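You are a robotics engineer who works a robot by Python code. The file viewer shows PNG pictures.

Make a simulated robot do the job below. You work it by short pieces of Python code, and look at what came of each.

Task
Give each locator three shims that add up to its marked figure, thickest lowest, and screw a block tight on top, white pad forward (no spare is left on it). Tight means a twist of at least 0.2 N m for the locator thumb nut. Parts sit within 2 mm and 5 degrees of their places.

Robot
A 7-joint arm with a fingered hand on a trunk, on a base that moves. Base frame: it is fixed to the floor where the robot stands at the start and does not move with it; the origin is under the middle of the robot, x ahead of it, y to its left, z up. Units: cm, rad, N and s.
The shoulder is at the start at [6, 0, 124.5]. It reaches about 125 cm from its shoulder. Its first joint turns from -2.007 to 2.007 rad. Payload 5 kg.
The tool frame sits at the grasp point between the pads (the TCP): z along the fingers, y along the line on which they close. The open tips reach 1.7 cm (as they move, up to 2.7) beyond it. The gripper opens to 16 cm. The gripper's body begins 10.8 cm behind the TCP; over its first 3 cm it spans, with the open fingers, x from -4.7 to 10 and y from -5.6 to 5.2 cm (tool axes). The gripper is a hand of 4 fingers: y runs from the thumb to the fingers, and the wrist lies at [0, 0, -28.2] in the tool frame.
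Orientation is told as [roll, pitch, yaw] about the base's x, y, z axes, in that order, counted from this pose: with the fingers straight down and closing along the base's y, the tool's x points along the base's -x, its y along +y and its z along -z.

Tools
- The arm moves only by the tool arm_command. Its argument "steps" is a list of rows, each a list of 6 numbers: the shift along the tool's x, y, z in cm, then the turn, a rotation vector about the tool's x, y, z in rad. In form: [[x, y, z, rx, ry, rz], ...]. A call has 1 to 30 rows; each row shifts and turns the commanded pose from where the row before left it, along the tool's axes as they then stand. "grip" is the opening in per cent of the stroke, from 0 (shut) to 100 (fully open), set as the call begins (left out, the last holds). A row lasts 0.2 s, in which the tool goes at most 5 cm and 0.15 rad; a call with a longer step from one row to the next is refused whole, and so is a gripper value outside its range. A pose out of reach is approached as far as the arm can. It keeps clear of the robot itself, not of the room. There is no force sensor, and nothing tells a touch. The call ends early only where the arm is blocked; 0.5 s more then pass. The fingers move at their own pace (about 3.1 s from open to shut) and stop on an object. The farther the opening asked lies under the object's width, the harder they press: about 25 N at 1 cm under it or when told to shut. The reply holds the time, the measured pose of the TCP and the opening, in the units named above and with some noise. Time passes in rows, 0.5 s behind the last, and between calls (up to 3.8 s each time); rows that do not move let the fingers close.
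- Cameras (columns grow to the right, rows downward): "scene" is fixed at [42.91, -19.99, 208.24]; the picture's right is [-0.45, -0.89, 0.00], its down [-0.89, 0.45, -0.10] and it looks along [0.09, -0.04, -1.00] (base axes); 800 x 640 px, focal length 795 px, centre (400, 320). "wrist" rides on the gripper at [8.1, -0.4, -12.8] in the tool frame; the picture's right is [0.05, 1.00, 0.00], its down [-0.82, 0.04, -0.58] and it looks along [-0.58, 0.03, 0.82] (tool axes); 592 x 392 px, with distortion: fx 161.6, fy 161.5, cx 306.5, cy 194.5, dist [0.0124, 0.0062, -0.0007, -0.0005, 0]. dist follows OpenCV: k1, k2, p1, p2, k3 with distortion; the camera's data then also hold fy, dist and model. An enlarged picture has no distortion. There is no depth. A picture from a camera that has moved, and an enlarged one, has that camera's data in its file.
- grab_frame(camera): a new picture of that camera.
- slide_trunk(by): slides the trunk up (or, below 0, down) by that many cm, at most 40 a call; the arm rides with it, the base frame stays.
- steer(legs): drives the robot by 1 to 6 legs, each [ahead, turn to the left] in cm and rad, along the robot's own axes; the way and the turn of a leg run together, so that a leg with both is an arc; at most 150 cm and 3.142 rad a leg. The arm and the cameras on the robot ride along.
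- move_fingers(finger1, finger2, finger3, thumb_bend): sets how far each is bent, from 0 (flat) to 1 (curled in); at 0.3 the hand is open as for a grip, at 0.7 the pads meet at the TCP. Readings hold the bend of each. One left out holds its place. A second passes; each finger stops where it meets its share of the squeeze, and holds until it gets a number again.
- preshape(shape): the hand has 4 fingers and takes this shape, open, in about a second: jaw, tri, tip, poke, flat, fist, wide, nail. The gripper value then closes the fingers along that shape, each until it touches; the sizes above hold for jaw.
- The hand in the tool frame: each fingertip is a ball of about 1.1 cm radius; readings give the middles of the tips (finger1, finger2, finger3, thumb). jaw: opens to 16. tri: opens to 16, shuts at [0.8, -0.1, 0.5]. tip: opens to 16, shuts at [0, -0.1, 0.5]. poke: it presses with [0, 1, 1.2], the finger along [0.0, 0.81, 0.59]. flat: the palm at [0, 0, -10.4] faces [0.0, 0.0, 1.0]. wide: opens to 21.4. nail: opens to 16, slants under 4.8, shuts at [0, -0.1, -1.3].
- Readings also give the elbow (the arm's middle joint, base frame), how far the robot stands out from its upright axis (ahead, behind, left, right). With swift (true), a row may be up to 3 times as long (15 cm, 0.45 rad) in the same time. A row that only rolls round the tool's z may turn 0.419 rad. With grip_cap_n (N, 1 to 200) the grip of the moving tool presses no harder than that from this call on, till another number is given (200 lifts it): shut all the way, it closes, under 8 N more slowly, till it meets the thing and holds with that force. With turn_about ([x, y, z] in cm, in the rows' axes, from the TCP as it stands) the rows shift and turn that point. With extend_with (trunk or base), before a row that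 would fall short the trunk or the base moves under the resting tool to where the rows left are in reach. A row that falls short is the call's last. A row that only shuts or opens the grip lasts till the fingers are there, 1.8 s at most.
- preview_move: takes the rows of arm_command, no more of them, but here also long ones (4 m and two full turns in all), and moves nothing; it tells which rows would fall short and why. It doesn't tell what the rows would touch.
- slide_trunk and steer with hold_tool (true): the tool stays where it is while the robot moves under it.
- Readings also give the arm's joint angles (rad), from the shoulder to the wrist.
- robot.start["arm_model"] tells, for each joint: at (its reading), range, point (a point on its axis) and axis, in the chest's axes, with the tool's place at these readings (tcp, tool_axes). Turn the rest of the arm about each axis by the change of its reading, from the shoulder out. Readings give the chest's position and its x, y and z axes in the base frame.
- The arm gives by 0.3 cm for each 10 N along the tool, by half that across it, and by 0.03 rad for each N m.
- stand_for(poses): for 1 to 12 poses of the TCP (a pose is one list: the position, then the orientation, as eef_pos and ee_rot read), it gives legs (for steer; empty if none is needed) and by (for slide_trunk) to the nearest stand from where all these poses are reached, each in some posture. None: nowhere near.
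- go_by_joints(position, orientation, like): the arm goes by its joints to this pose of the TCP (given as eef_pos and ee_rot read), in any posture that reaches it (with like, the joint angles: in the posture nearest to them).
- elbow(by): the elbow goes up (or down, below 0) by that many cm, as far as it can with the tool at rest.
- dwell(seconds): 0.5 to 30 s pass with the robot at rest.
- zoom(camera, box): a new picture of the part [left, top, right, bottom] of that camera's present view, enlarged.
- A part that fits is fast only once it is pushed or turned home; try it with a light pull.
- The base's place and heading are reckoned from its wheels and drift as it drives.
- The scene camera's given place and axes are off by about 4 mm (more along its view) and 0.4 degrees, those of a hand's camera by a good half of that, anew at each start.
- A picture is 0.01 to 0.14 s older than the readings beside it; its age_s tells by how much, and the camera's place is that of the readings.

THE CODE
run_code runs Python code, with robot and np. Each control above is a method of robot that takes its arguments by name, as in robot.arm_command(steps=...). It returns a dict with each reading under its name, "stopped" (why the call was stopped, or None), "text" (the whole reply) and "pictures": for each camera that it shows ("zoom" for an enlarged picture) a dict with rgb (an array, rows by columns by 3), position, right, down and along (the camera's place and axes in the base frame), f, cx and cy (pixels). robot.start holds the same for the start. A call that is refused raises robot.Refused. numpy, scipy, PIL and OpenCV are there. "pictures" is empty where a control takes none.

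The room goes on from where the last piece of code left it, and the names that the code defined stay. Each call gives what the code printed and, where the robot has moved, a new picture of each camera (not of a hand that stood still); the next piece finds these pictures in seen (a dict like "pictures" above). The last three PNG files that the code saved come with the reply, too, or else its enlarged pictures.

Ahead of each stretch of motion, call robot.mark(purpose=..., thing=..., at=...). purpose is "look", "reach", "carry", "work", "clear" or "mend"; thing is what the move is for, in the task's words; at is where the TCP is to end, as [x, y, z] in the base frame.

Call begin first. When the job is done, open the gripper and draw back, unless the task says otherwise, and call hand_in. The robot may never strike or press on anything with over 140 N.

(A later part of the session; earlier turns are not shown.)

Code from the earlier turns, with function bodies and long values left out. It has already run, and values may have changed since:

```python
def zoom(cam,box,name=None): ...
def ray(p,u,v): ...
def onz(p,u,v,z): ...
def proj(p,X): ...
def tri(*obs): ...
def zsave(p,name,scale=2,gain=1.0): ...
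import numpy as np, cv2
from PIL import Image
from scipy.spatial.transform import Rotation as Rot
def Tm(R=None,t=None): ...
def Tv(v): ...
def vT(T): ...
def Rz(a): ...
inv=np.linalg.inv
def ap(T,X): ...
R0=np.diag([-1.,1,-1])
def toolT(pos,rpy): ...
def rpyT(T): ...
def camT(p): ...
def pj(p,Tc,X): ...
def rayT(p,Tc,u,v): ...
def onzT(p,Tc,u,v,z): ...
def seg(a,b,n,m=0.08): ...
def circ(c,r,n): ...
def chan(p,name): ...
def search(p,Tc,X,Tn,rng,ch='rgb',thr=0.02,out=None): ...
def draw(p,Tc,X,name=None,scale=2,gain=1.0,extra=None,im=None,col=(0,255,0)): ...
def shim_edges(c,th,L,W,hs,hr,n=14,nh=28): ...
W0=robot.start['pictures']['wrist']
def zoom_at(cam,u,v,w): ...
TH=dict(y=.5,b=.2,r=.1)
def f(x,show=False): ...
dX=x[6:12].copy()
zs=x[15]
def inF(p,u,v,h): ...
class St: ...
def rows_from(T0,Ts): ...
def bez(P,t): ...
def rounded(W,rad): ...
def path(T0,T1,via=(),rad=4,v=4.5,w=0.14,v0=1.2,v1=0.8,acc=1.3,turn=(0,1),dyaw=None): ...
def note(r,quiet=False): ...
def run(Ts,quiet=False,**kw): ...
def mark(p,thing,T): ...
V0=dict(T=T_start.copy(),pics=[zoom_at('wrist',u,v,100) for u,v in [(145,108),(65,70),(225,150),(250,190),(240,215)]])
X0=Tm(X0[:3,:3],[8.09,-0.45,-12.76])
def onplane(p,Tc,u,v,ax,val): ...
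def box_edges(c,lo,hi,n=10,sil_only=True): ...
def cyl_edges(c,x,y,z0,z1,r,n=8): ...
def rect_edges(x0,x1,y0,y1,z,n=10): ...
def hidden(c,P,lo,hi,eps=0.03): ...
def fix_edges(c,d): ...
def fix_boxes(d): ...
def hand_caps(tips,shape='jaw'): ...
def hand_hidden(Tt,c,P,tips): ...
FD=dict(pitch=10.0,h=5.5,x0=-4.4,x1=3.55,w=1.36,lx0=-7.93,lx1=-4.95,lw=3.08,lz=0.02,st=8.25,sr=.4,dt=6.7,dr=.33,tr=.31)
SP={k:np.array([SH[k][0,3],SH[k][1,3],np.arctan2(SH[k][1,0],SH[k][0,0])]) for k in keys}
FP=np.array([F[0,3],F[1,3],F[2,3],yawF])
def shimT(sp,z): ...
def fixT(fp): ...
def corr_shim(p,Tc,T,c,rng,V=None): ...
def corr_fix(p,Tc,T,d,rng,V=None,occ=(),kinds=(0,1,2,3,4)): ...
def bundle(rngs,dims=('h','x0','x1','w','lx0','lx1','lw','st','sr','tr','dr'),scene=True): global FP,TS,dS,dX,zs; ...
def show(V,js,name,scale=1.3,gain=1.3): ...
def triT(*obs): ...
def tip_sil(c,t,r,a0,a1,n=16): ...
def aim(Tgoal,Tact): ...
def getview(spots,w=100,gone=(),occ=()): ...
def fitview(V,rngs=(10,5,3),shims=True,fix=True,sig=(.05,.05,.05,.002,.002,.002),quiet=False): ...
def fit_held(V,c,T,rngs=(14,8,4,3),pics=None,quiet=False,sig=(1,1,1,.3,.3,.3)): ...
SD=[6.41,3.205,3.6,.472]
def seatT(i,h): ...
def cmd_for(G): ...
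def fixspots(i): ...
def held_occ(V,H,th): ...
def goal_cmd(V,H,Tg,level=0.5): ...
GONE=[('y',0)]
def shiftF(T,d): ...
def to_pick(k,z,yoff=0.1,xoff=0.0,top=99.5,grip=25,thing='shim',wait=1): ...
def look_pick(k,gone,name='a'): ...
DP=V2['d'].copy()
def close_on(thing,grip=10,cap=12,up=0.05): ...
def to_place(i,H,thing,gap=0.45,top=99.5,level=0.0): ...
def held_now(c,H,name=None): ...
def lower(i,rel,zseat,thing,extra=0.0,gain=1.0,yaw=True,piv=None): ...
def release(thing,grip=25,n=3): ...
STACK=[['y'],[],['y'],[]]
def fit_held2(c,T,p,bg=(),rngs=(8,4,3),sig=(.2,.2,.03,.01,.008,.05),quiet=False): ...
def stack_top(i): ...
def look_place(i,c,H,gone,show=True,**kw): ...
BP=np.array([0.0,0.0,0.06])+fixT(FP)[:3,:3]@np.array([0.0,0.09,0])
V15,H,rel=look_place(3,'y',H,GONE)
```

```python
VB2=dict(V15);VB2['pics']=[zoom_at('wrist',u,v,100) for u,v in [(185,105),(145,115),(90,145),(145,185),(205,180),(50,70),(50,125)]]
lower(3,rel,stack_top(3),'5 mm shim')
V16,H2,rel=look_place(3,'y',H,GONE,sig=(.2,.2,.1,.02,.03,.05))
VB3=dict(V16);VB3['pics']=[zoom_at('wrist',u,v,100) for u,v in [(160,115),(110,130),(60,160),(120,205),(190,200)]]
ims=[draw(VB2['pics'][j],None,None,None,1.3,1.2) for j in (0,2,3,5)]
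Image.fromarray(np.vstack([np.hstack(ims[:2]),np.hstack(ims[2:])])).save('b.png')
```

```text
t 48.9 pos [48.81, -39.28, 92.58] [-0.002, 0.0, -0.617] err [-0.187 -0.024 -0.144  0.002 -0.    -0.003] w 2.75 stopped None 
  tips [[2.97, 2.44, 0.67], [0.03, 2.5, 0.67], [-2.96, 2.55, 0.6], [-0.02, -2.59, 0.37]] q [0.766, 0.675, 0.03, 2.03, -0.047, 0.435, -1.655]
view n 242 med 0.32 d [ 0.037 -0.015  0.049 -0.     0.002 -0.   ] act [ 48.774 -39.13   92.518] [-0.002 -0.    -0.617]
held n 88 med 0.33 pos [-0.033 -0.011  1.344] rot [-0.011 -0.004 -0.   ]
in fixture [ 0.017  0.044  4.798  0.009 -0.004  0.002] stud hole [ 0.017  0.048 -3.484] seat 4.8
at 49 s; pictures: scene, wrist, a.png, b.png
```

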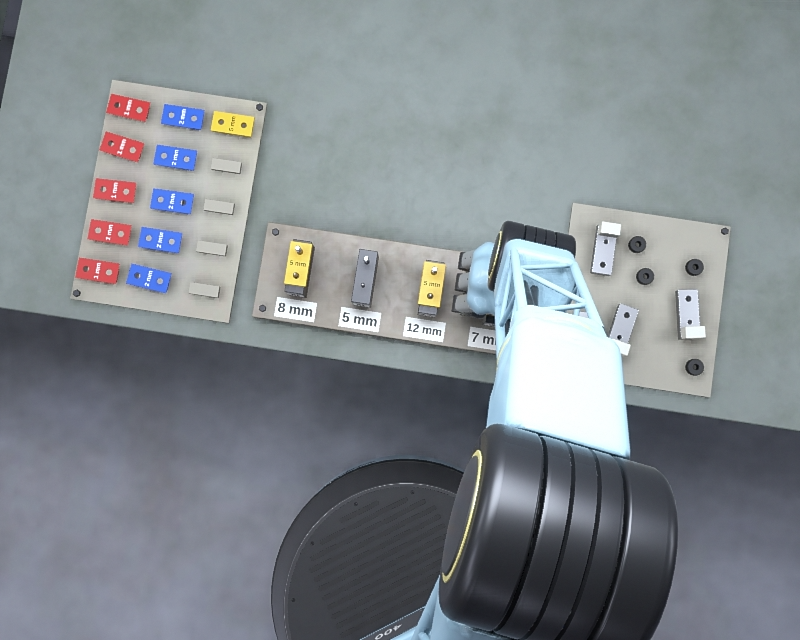

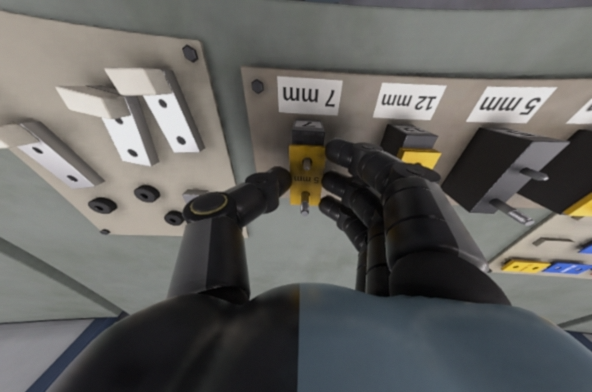

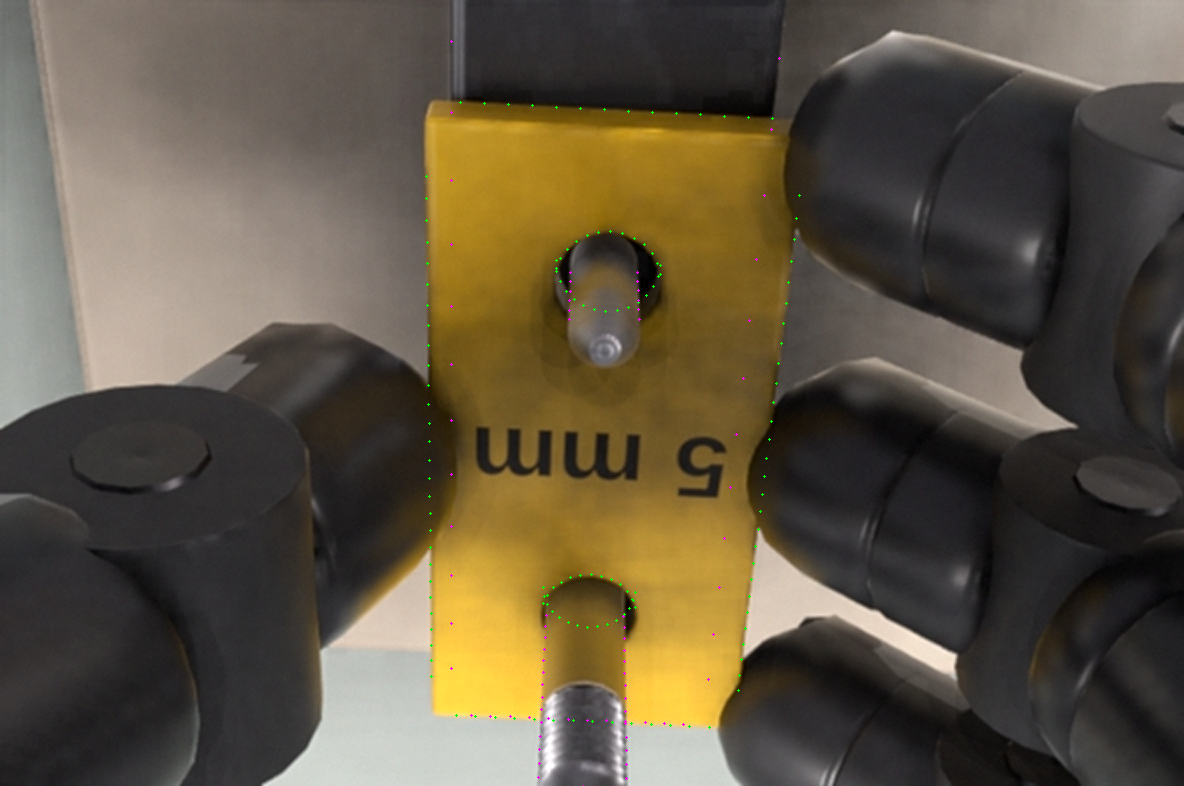

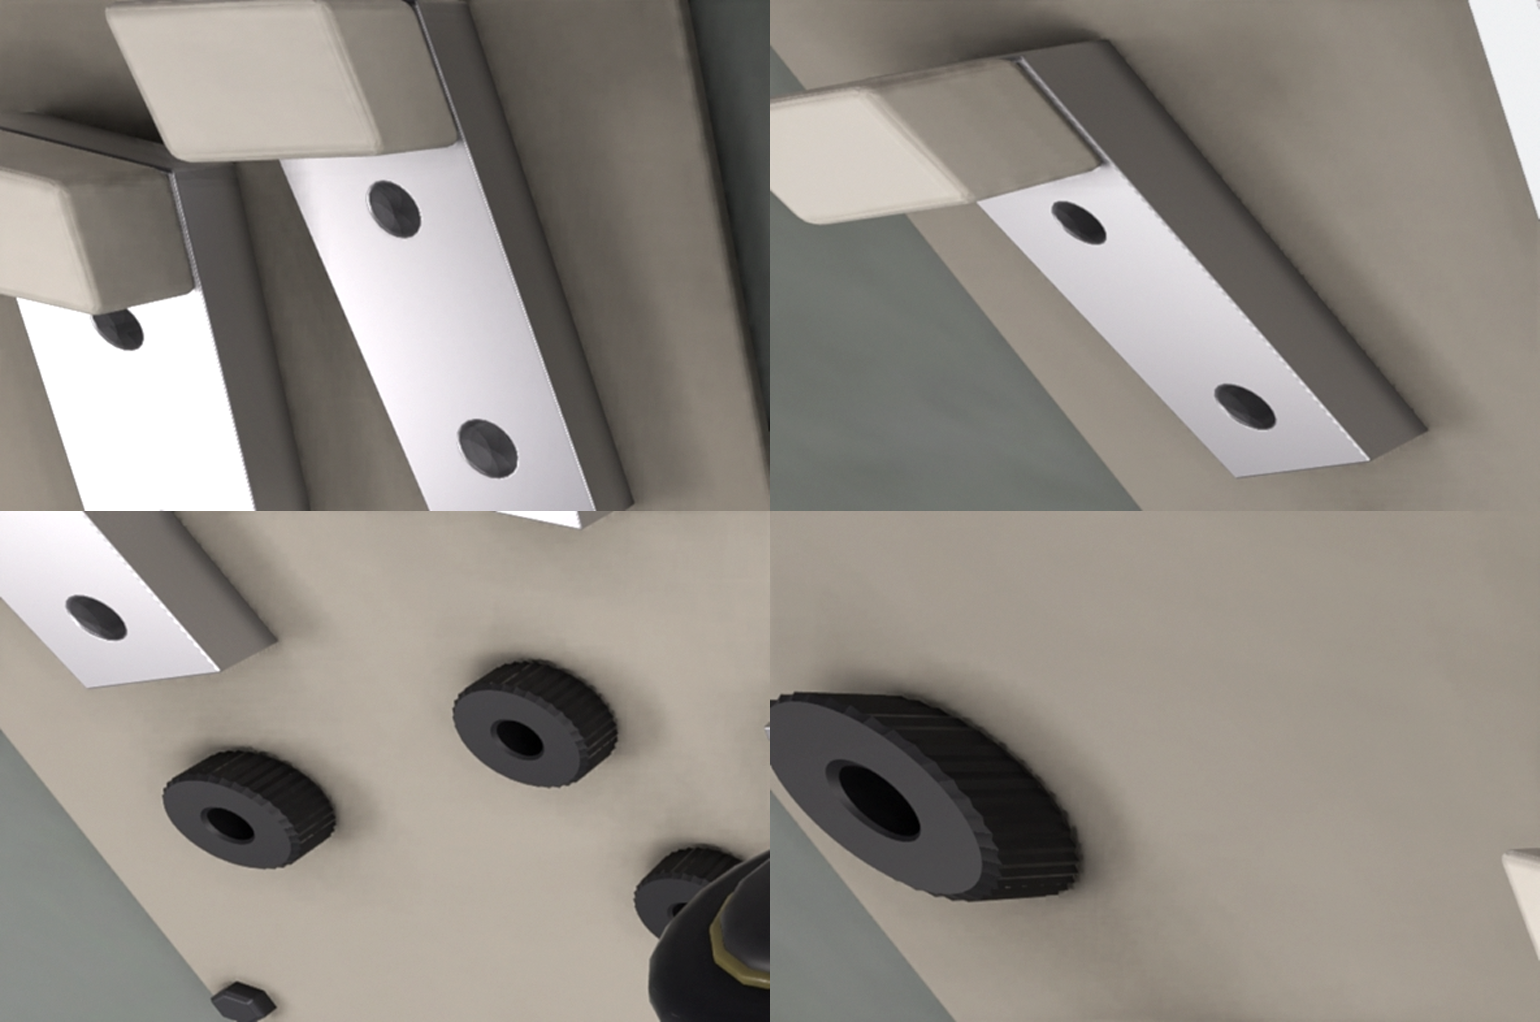

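```python
release('5 mm shim',24,2);STACK[3].append('y')
assert St.r['width']>3.3,St.r['width']
T1=St.C.copy();T1[2,3]=99.5
mark('clear','5 mm shim',T1);run(path(St.C,T1,v0=1.0,v1=1.2,acc=.8))
sp=SP['b',0];BIAS=np.array([0.0,0.0,0.08])
T1=cmd_for(toolT([sp[0],sp[1],90.5],[0,0,sp[2]]))
mark('reach','2 mm shim',T1)
r=robot.preshape(shape='nail');note(r)
print(r['text'])
```

```text
t 50.2 pos [48.8, -39.28, 92.58] [-0.002, 0.0, -0.617] err [-0.179 -0.03  -0.144  0.002 -0.    -0.003] w 3.76 stopped None 
  tips [[3.07, 3.02, 0.67], [0.04, 2.99, 0.71], [-3.03, 2.98, 0.66], [0.02, -3.21, 0.37]] q [0.766, 0.675, 0.03, 2.03, -0.047, 0.435, -1.655]
t 51.4 pos [48.62, -39.13, 99.69] [-0.002, -0.002, -0.617] err [ 0.055 -0.013 -0.19   0.002 -0.002 -0.003] w 3.76 stopped None 
  tips [[3.07, 3.02, 0.67], [0.04, 2.99, 0.71], [-3.03, 2.98, 0.66], [0.02, -3.21, 0.37]] q [0.763, 0.552, 0.024, 2.035, -0.028, 0.55, -1.672]
t 52.3 pos [48.71, -39.24, 99.64] [-0.002, 0.0, -0.617] err [-0.082 -0.05  -0.14   0.002 -0.    -0.003] w 15.99 stopped None 
  tips [[3.0, 12.02, -1.11], [-0.02, 8.95, 0.66], [-2.97, 11.98, -1.07], [0.0, -9.0, 0.66]] q [0.763, 0.553, 0.026, 2.035, -0.028, 0.552, -1.672]
t: 52.3
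eef_pos: [48.71, -39.24, 99.64]
ee_rot: [-0.002, 0.0, -0.617]
width: 15.99
shape: nail
bend: [0.06, 0.3, 0.06, 0.31]
fingertips: [[3.0, 12.02, -1.11], [-0.02, 8.95, 0.66], [-2.97, 11.98, -1.07], [0.0, -9.0, 0.66]]
joint angles: [0.763, 0.553, 0.026, 2.035, -0.028, 0.552, -1.672]
elbow: [27.56, -20.91, 164.79]
trunk travel left (down, up): [-60.0, 39.0]
robot x, y, heading: [-0.1, 0.13, -0.001]
stands out: [59.8, 31.0, 35.0, 48.6]
chest position: [-0.03, 0.07, 124.54]
chest axes: [[1.0, 0.0, -0.0001], [0.0, 1.0, 0.0001], [0.0001, -0.0001, 1.0]]
at 52 s; pictures: scene, wrist
```

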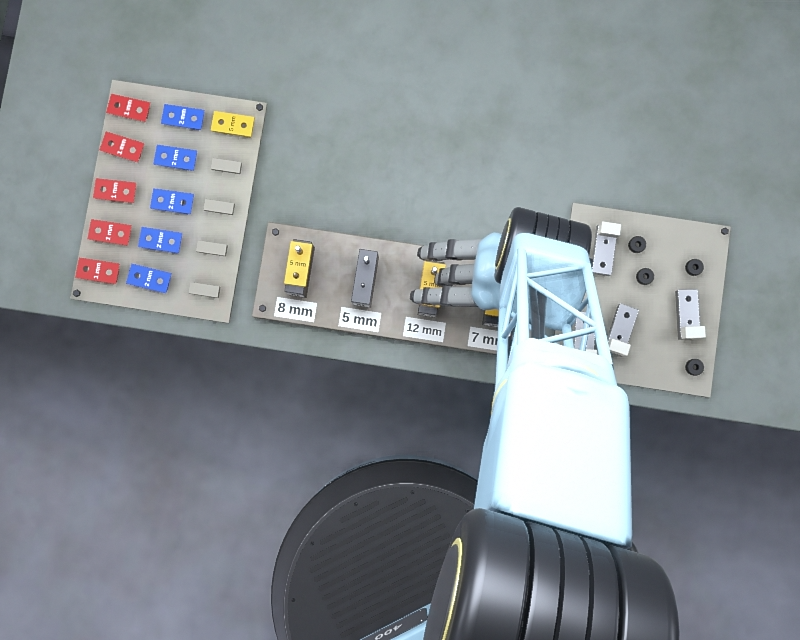

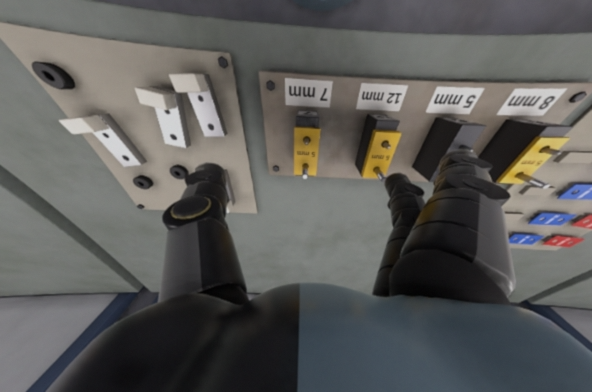

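```python
T1=cmd_for(toolT([sp[0],sp[1],91.5],[0,0,sp[2]]))
b=T1[:3,3];mark('reach','2 mm shim',T1)
Ts=path(St.C,T1,via=[[b[0],b[1],99.5]],rad=7,v0=1.2,v1=.6,acc=1.0,turn=(0,.9));print(len(Ts))
run(Ts,grip=25)
print(St.r['text'])
p=zoom_at('wrist',315,190,220);zsave(p,'a',2.5,1.8)
```

```text
17
t 56.2 pos [75.44, 7.08, 91.37] [-0.004, 0.005, 0.865] err [ 0.     0.019  0.05   0.004  0.005 -0.   ] w 3.92 stopped None 
  tips [[2.96, 12.45, -1.48], [0.0, 3.01, -1.16], [-3.01, 12.37, -1.43], [0.02, -3.34, -1.41]] q [0.138, 0.864, 0.335, 1.695, -0.429, 0.658, -2.004]
t: 56.2
eef_pos: [75.44, 7.08, 91.37]
ee_rot: [-0.004, 0.005, 0.865]
width: 3.92
shape: nail
bend: [0.01, 0.65, 0.02, 0.5]
fingertips: [[2.96, 12.45, -1.48], [0.0, 3.01, -1.16], [-3.01, 12.37, -1.43], [0.02, -3.34, -1.41]]
joint angles: [0.138, 0.864, 0.335, 1.695, -0.429, 0.658, -2.004]
elbow: [46.26, -4.28, 153.84]
joints allow a turn about the tool's z of: [6.109, -1.396]
trunk travel left (down, up): [-60.0, 39.0]
robot x, y, heading: [-0.1, 0.13, -0.001]
stands out: [83.7, 31.0, 35.0, 35.0]
chest position: [-0.04, -0.0, 124.4]
chest axes: [[1.0, 0.0001, -0.0002], [-0.0001, 1.0, -0.0002], [0.0002, 0.0002, 1.0]]
at 56 s; pictures: scene, wrist, a.png
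```

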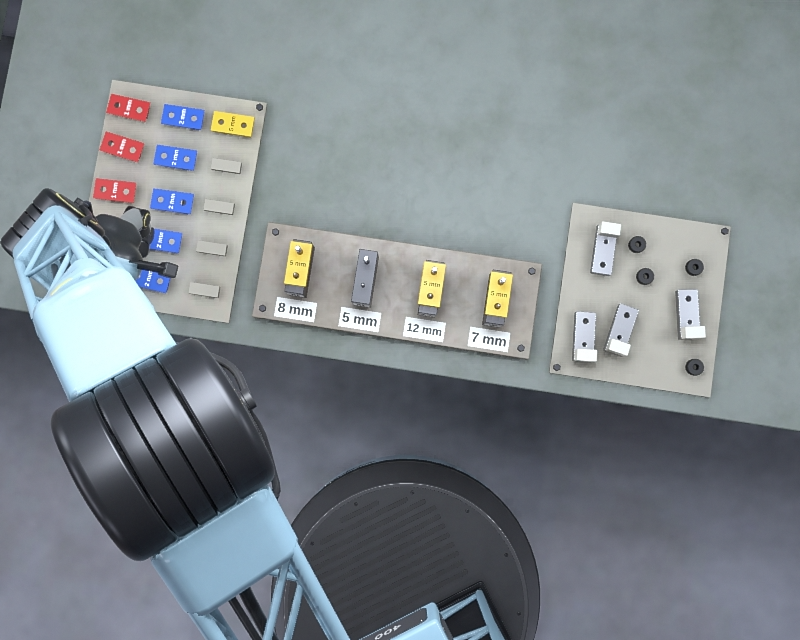

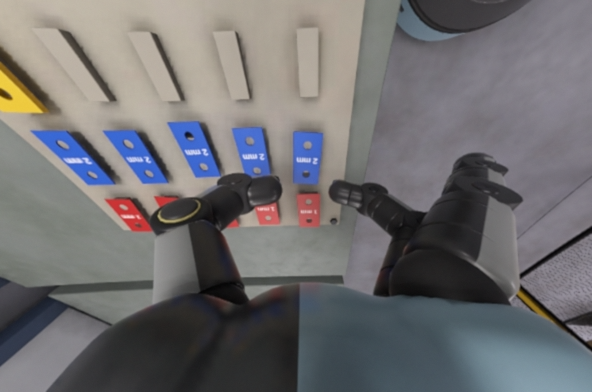

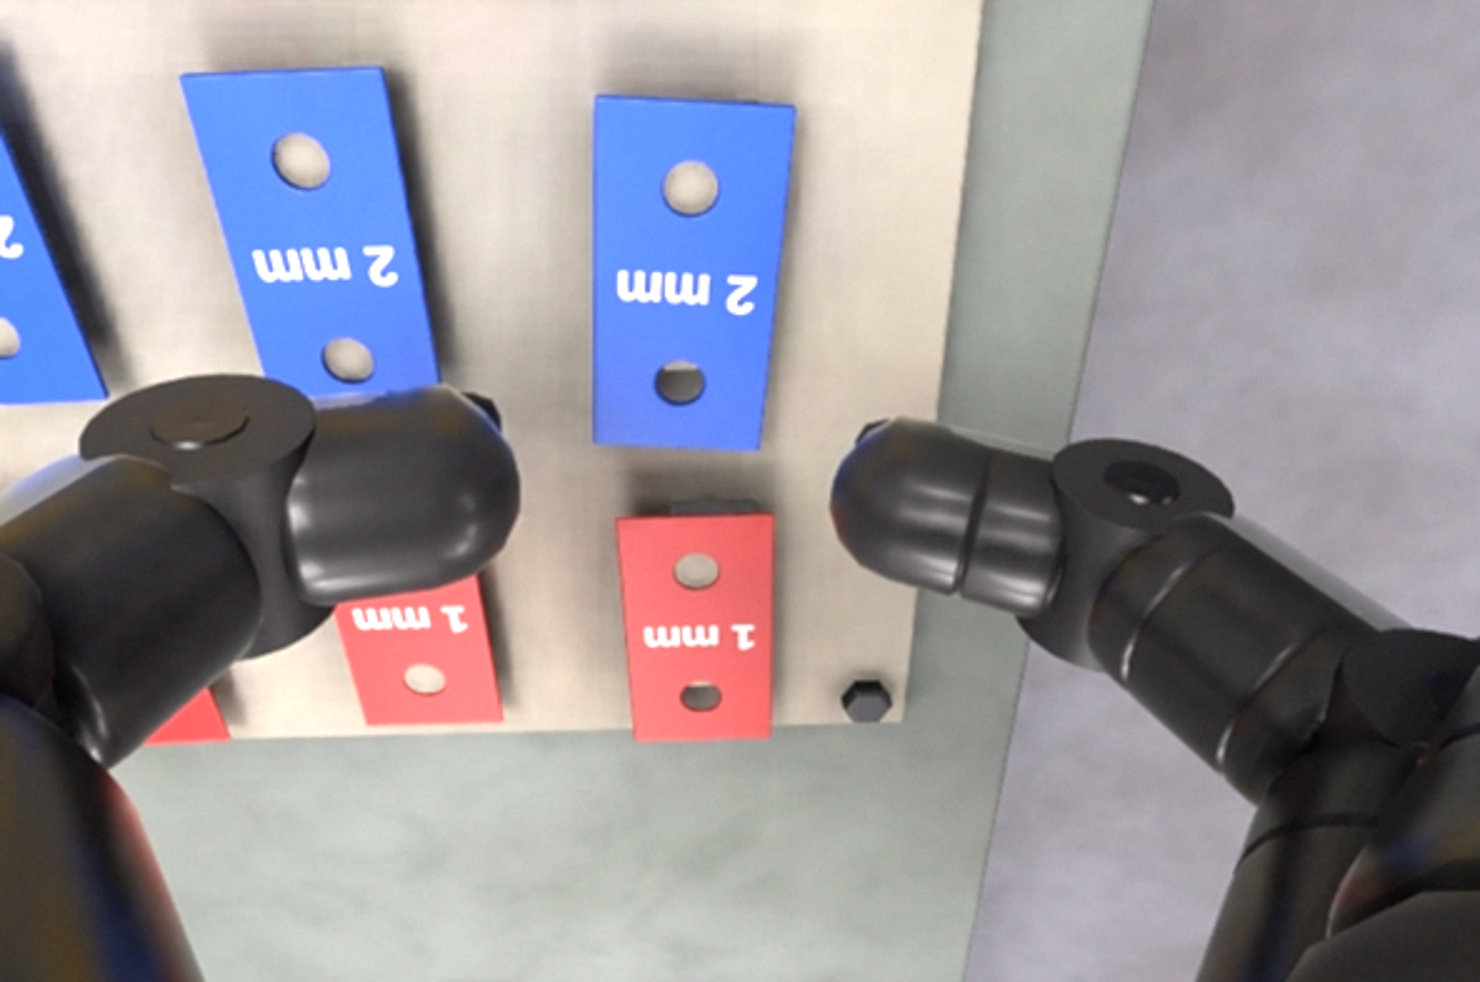

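```python
Xc=X0@Tv(dX);print(Xc[:3,3])
for n,(u,v),xx in [('f2 cap',(1143,483),1.25),('th cap',(200,425),1.4),('th nail',(497,402),.5),('f nail',(860,432),.45)]:
    print(n,onplane(p,Xc,u/2.5,v/2.5,0,xx))
tips=np.array([[3,12.42,-1.46],[0,3.01,-1.16],[-3,12.4,-1.45],[0,-3.34,-1.41]])
def sil(tips): return np.vstack([tip_sil(Xc[:3,3],t,1.3 if k==3 else 1.1,0,360,60)[0] for k,t in enumerate(tips)])
PN=[zoom_at('wrist',u,v,100) for u,v in [(262,190),(350,192),(470,170)]]
ims=[draw(q,Xc,sil(tips),None,1.5,2.5) for q in PN]
ims.append(draw(V0['pics'][2],Xc,sil(np.array([[3,9.1,.6],[0,9.1,.6],[-3,9.1,.6],[0,-9.27,.38]])),None,1.5,2.5))
Image.fromarray(np.vstack([np.hstack(ims[:2]),np.hstack(ims[2:])])).save('a.png')
```

```text
[  7.871  -0.417 -12.792]
f2 cap [ 1.25   5.214 -2.395]
th cap [ 1.4   -5.456 -2.249]
th nail [ 0.5   -2.522  0.133]
f nail [ 0.45   2.376 -0.162]
at 56 s; pictures: a.png
```

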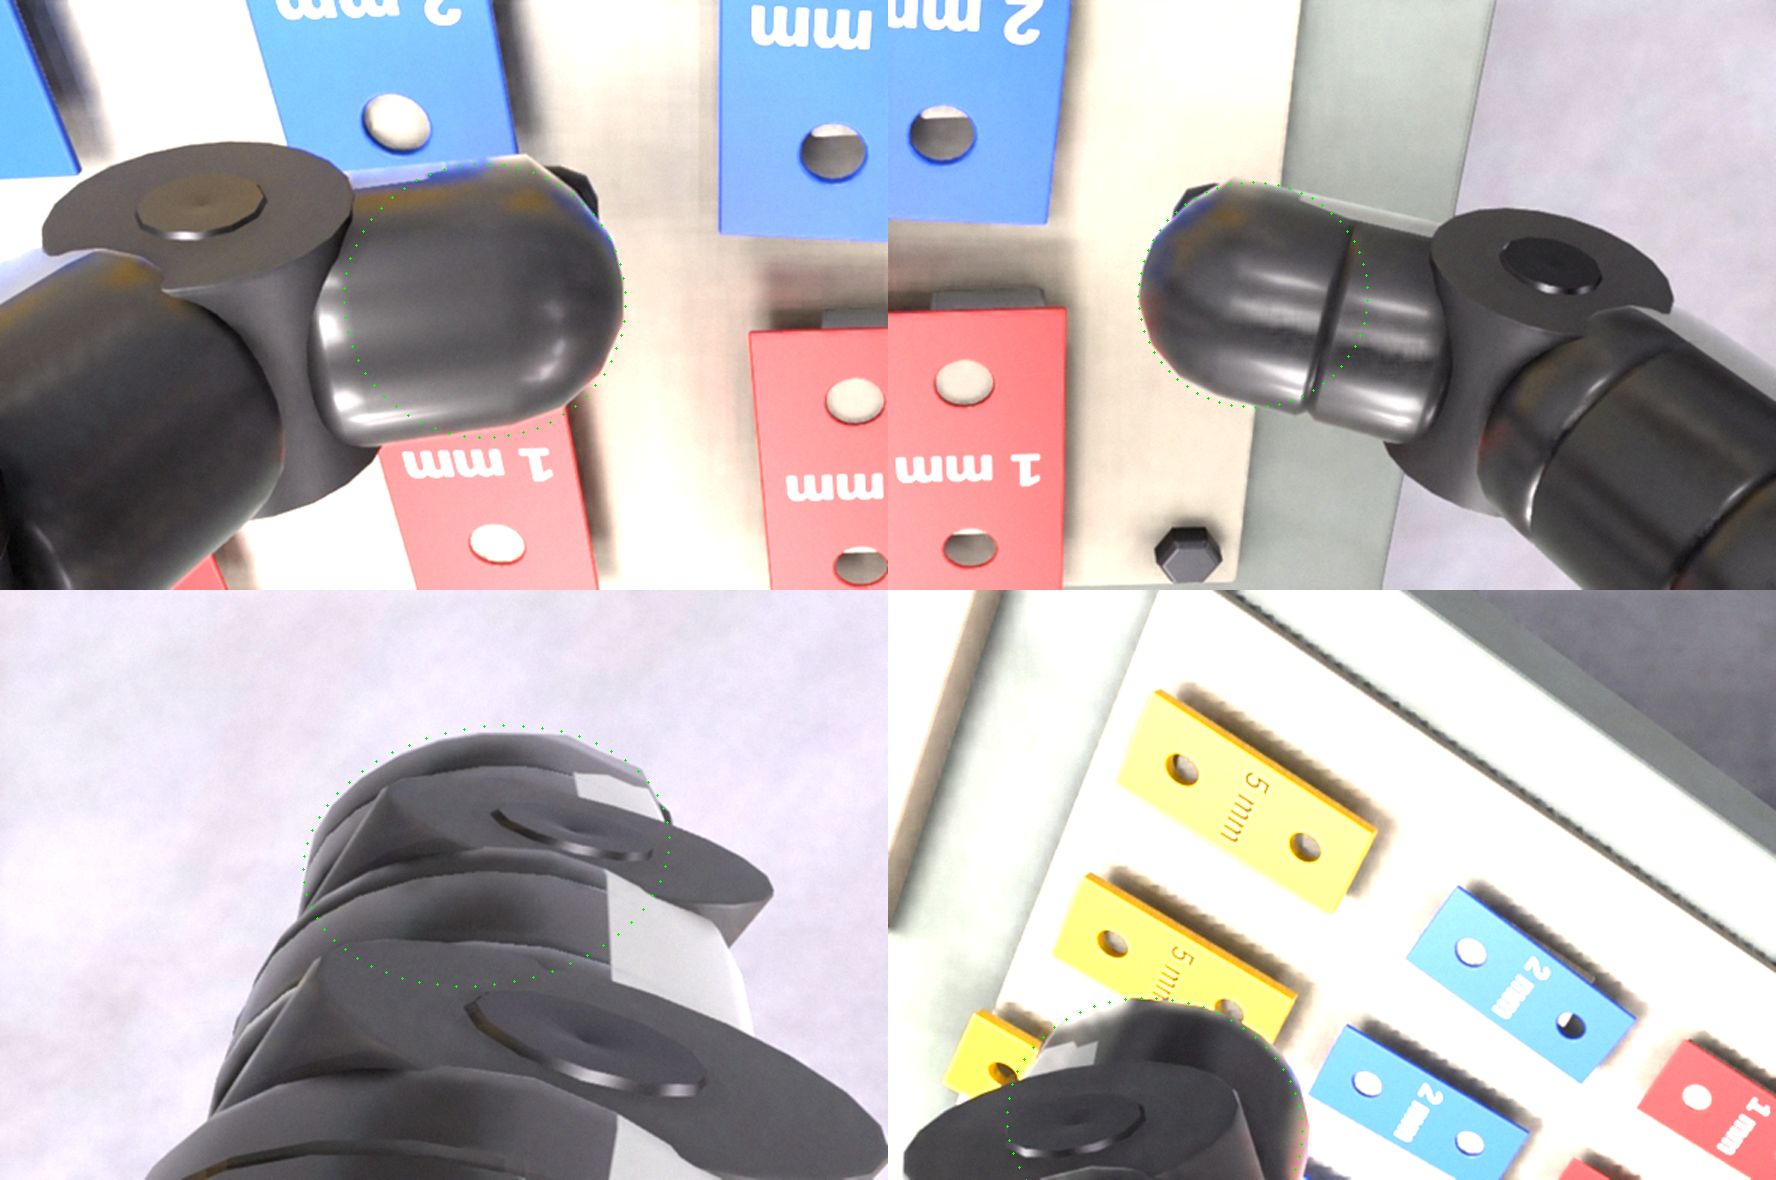

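```python
def hand_caps(tips,shape=None):
    caps=[]
    for k,t in enumerate(tips):
        sg=-1 if k==3 else 1;r=1.45 if k==3 else 1.25;t=np.array(t);b=np.array([t[0],sg*4.5,-11.])
        if t[1]>10.5: caps.append((t,b,r+.4));continue
        if t[2]<-.5: m=t+np.array([0,sg*2.2,-1.0]);m2=np.array([t[0],sg*7.3,-5])
        else: m=t+np.array([0,sg*(0.9 if k==3 else 1.7),-2.0]);m2=np.array([t[0],sg*max(6,abs(m[1])),-4.8])
        caps+=[(t,m,r),(m,m2,r+.35),(m2,b,r+.7)]
    return caps
def look_pick(k,gone,name='a',w=150):
    c=pj(W0,X0@Tv(dX),ap(inv(St.T),shimT(SP[k],zs)[:3,3]))[0]
    V=getview([c,(306,235),(230,150),(150,160),(306,90),(400,100),(210,90),(230,235)],gone=gone);V['d']=DP.copy()
    fitview(V,rngs=(14,7,4,3),sig=(.2,.2,.2,.003,.003,.003));H=inv(V['A'])@shimT(SP[k],zs)
    p=zoom_at('wrist',c[0],c[1],w);H2=fit_held2(k[0],H,p,sig=(.3,.3,.03,.003,.003,.1))
    draw(p,X0@Tv(dX),ap(H2,shim_edges(ap(inv(H2),X0[:3,3]),TH[k[0]],*SD)[0]),name,2,1.5)
    return V,H2
DP=np.zeros(6)
V17,H=look_pick(('b',0),GONE)
Hw=Tm(R0,[0.75,-0.15,-0.17])
G=shimT(SP['b',0],zs)@inv(Hw)
T1=aim(G,V17['A']);T1[:3,:3]=St.C[:3,:3]
a=St.C[:3,3];b=T1[:3,3];print(a,b)
mark('reach','2 mm shim',T1)
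run(path(St.C,T1,via=[[b[0],b[1],b[2]+2.5]],rad=2,v=2,v0=.8,v1=.35,acc=.4),grip=25)
V18,H=look_pick(('b',0),GONE)
```

```text
view n 877 med 0.35 d [-0.05  -0.039  0.014  0.002  0.001 -0.001] act [75.528  7.121 91.467] [-0.003  0.005  0.865]
held n 146 med 0.09 pos [0.053 0.044 5.291] rot [-0.003 -0.005  0.   ]
[75.455  7.068 91.42 ] [75.755  7.683 85.986]
t 57.6 pos [75.81, 7.47, 86.05] [-0.004, 0.003, 0.865] err [ 0.126 -0.18  -0.064  0.004  0.003 -0.   ] w 3.95 stopped None 
  tips [[2.96, 12.45, -1.48], [0.0, 3.01, -1.16], [-3.03, 12.51, -1.46], [0.02, -3.34, -1.41]] q [0.11, 0.949, 0.305, 1.667, -0.459, 0.599, -1.976]
view n 607 med 0.36 d [ 0.018  0.087 -0.07   0.     0.002 -0.   ] act [75.795  7.578 86.042] [-0.003  0.006  0.864]
held n 144 med 0.1 pos [ 0.598 -0.07  -0.129] rot [-0.003 -0.006  0.001]
at 58 s; pictures: scene, wrist, a.png
```

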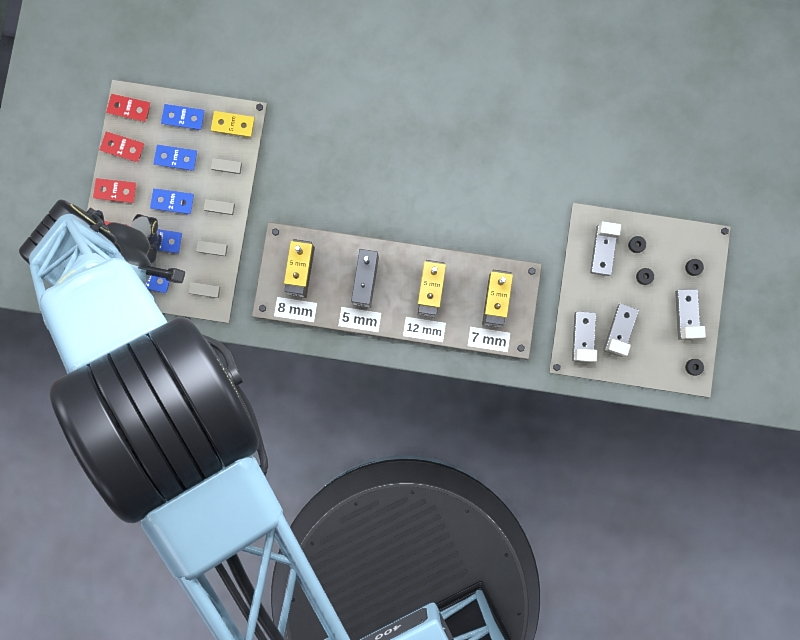

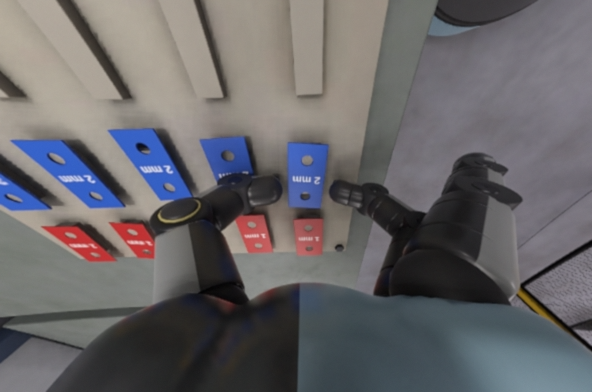

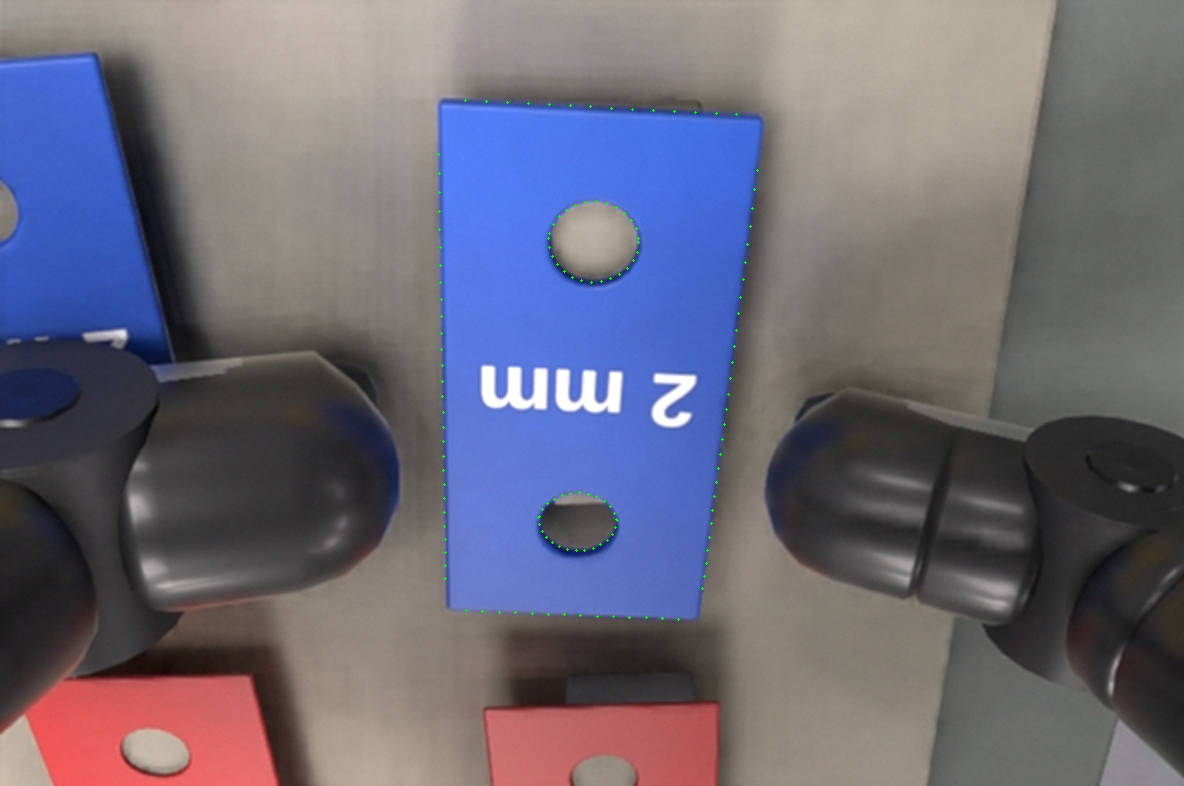

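```python
def check_shim(V,k):
    Hn=inv(V['A'])@shimT(SP[k],zs);c=pj(W0,X0@Tv(dX),Hn[:3,3])[0];p=zoom_at('wrist',c[0],c[1]-5,130)
    H2=fit_held2(k[0],Hn,p,sig=(.3,.3,.1,.05,.05,.1),quiet=True);print(k,'moved',vT(inv(Hn)@H2))
check_shim(V18,('b',1))
close_on('2 mm shim',grip=0,cap=5,up=-0.04)
print(St.r['bend'])
V19=getview([(306,235),(230,150),(150,160),(100,170),(230,235)],gone=GONE+[('b',0)]);fitview(V19,sig=(.2,.2,.2,.003,.003,.003))
p=zoom_at('wrist',306,180,130);H=fit_held2('b',H,p,rngs=(14,8,4,3),sig=(.3,.3,.2,.05,.05,.1))
print('moved',vT(inv(shimT(SP['b',0],zs))@V19['A']@H));check_shim(V19,('b',1))
draw(p,X0@Tv(dX),ap(H,shim_edges(ap(inv(H),X0[:3,3]),.2,*SD)[0]),'a',2,1.5);
```

```text
('b', 1) moved [ 0.049 -0.086  0.002 -0.149 -0.004 -0.002]
t 59.4 pos [75.83, 7.57, 86.03] [-0.004, 0.003, 0.865] err [ 0.037 -0.131 -0.084  0.004  0.003 -0.   ] w 2.34 stopped None 
  tips [[3.0, 10.78, -0.25], [0.09, 2.12, -1.21], [-2.94, 10.78, -0.18], [0.01, -2.5, -1.36]] q [0.108, 0.948, 0.305, 1.669, -0.459, 0.599, -1.976]
[0.16, 0.71, 0.16, 0.54]
view n 606 med 0.31 d [0.063 0.01  0.049 0.    0.001 0.001] act [75.787  7.621 86.124] [-0.004  0.005  0.866]
held n 120 med 0.16 pos [ 0.634 -0.177 -0.033] rot [-0.007 -0.006  0.007]
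moved [ 0.003 -0.072 -0.041  0.002 -0.001 -0.006]
('b', 1) moved [ 0.048 -0.092 -0.134  0.017 -0.011  0.005]
at 59 s; pictures: scene, wrist, a.png
```

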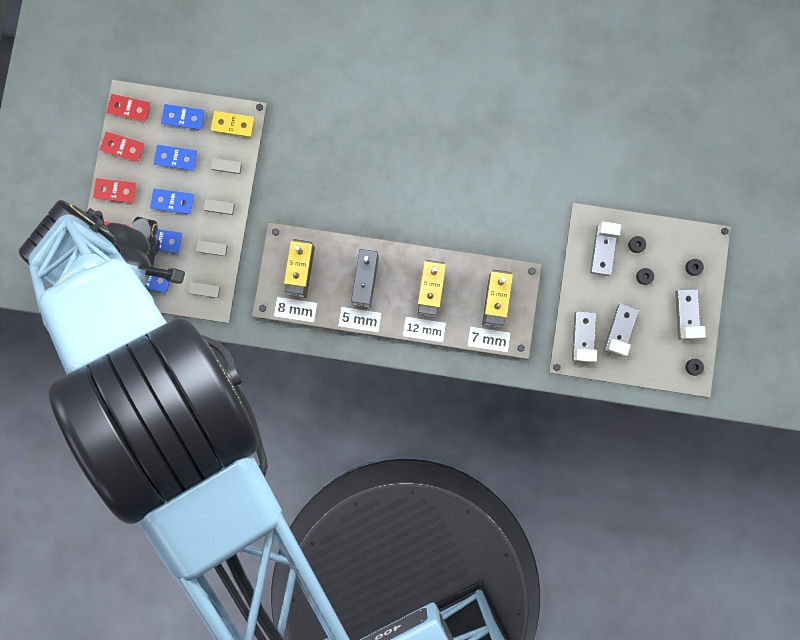

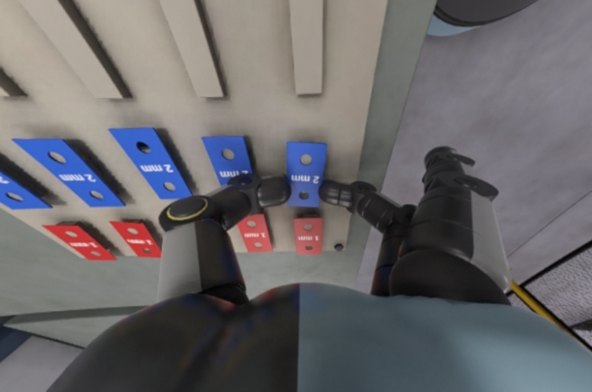

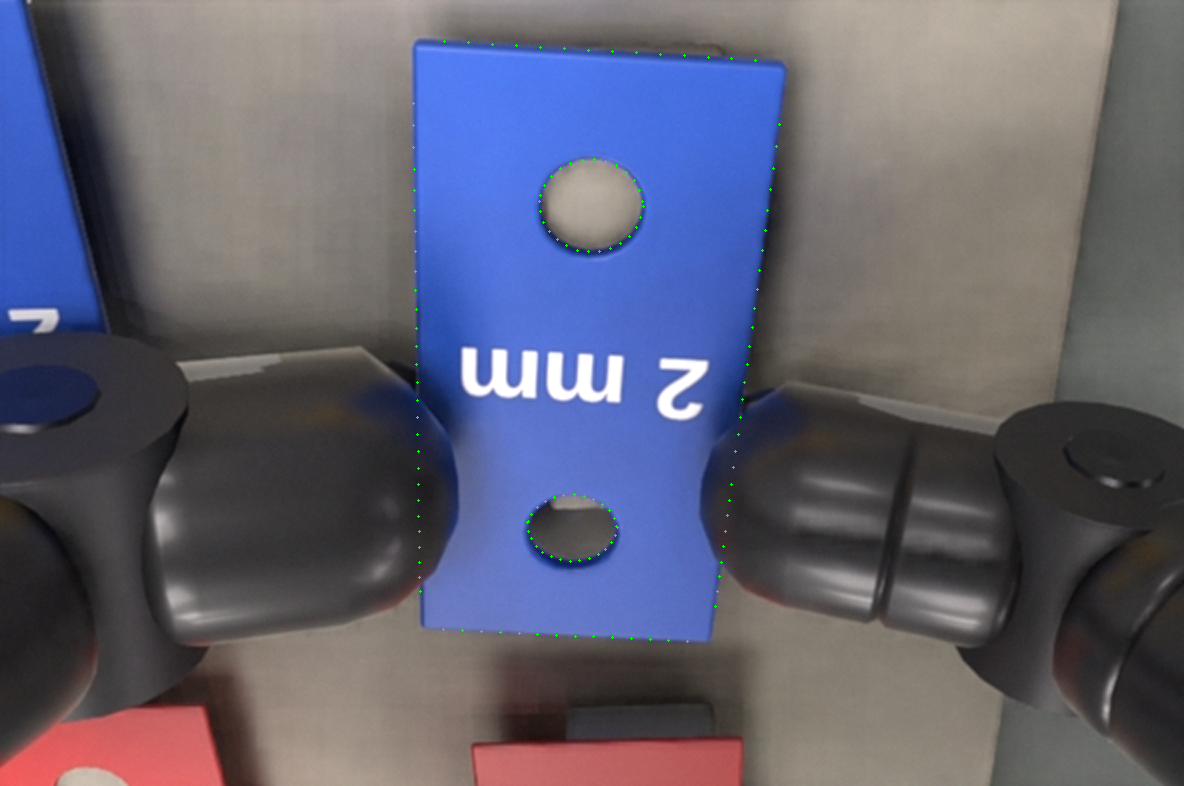

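```python
GONE.append(('b',0))
Ts=[Tm(t=[0,0,z])@St.C for z in (.4,1.1,1.9)]
mark('carry','2 mm shim',Ts[-1]);run(Ts);print(St.r['bend'])
V20=getview([(306,235),(230,150),(150,160),(100,170),(230,235)],gone=GONE);fitview(V20,sig=(.2,.2,.2,.003,.003,.003))
p=zoom_at('wrist',306,180,130);H=fit_held2('b',H,p,rngs=(20,14,8,4,3),sig=(.3,.3,.2,.2,.2,.1))
print('moved',vT(inv(shimT(SP['b',0],zs))@V20['A']@H));check_shim(V20,('b',1))
draw(p,X0@Tv(dX),ap(H,shim_edges(ap(inv(H),X0[:3,3]),.2,*SD)[0]),'a',2,1.5);
```

```text
t 60.4 pos [75.84, 7.59, 87.89] [-0.004, 0.003, 0.865] err [ 0.015 -0.125 -0.044  0.004  0.003 -0.   ] w 2.19 stopped None 
  tips [[3.04, 9.96, 0.13], [0.14, 2.0, -1.2], [-2.99, 10.09, 0.19], [0.01, -2.5, -1.36]] q [0.117, 0.92, 0.318, 1.676, -0.452, 0.62, -1.981]
[0.22, 0.71, 0.22, 0.54]
view n 701 med 0.35 d [ 0.018 -0.038 -0.021  0.002 -0.002 -0.001] act [75.792  7.623 87.95 ] [-0.005  0.004  0.866]
held n 117 med 0.26 pos [ 0.629 -0.173  0.001] rot [-0.018 -0.01   0.006]
moved [ 0.013 -0.071  1.749  0.013 -0.006 -0.005]
('b', 1) moved [ 0.039 -0.065 -0.108  0.02  -0.014  0.006]
at 60 s; pictures: scene, wrist, a.png
```

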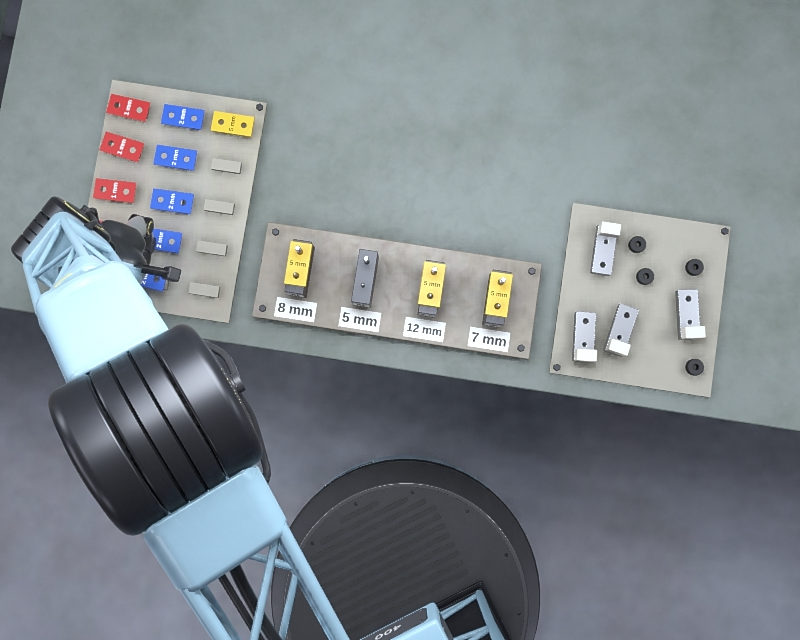

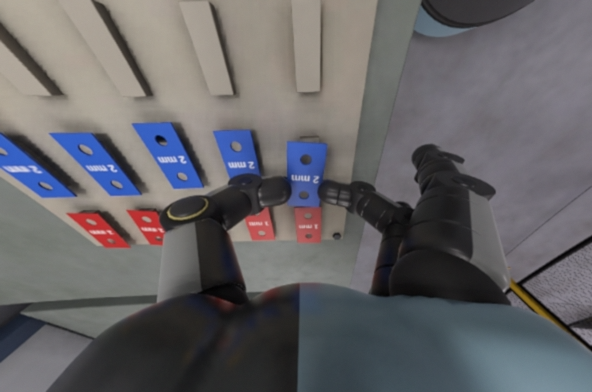

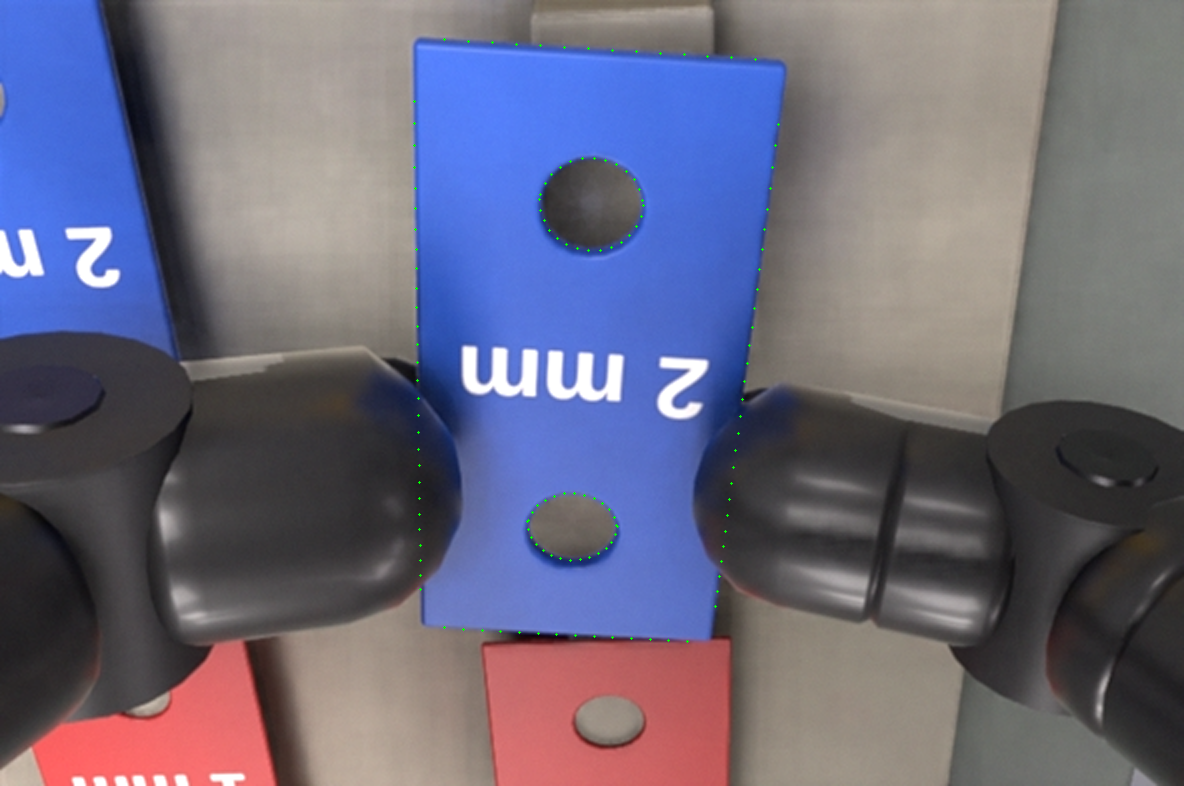

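```python
def to_place(i,H,thing,gap=0.45,top=98.0,level=0.0,lifted=0):
    e=Rot.from_matrix(H[:3,:3]@R0.T).as_rotvec();e[:2]*=level
    Hn=Tm(Rot.from_rotvec(e).as_matrix()@R0,H[:3,3])
    T1=cmd_for(seatT(i,FD['st']+gap)@inv(Hn))
    a=St.C[:3,3];b=T1[:3,3];Lh=np.linalg.norm((a-b)[:2]);up=top-a[2];dn=top-b[2];tot=up+Lh+dn
    Ts=path(St.C,T1,via=[[a[0],a[1],top],[b[0],b[1],top]],rad=[6,5],v0=.6,v1=.5,acc=.6,v=4,turn=((3-lifted)/tot,1-2/tot))
    mark('carry',thing,T1);print('rows',len(Ts));return run(Ts)
BIAS=BP
to_place(0,H,'2 mm shim',lifted=1.9);print(St.r['bend'])
V21,H,rel=look_place(0,'b',H,GONE,sig=(.2,.2,.06,.03,.03,.05))
```

```text
rows 16
t 64.1 pos [66.73, -15.03, 95.23] [-0.004, -0.002, -0.612] err [ 0.006  0.018 -0.172  0.004 -0.002 -0.001] w 2.19 stopped None 
  tips [[3.04, 9.96, 0.13], [0.14, 2.0, -1.2], [-2.99, 10.09, 0.19], [0.01, -2.5, -1.36]] q [0.257, 0.684, 0.021, 1.909, -0.035, 0.546, -1.169]
[0.22, 0.71, 0.22, 0.54]
view n 262 med 0.31 d [ 0.064  0.033  0.097 -0.001  0.003  0.002] act [ 66.742 -14.933  95.025] [-0.003 -0.    -0.613]
held n 116 med 0.38 pos [ 0.63  -0.173  0.015] rot [-0.014 -0.012  0.008]
in fixture [-0.054  0.013  8.635  0.011 -0.012 -0.001] stud hole [-0.054  0.011  0.366] seat 5.2
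at 64 s; pictures: scene, wrist, a.png
```

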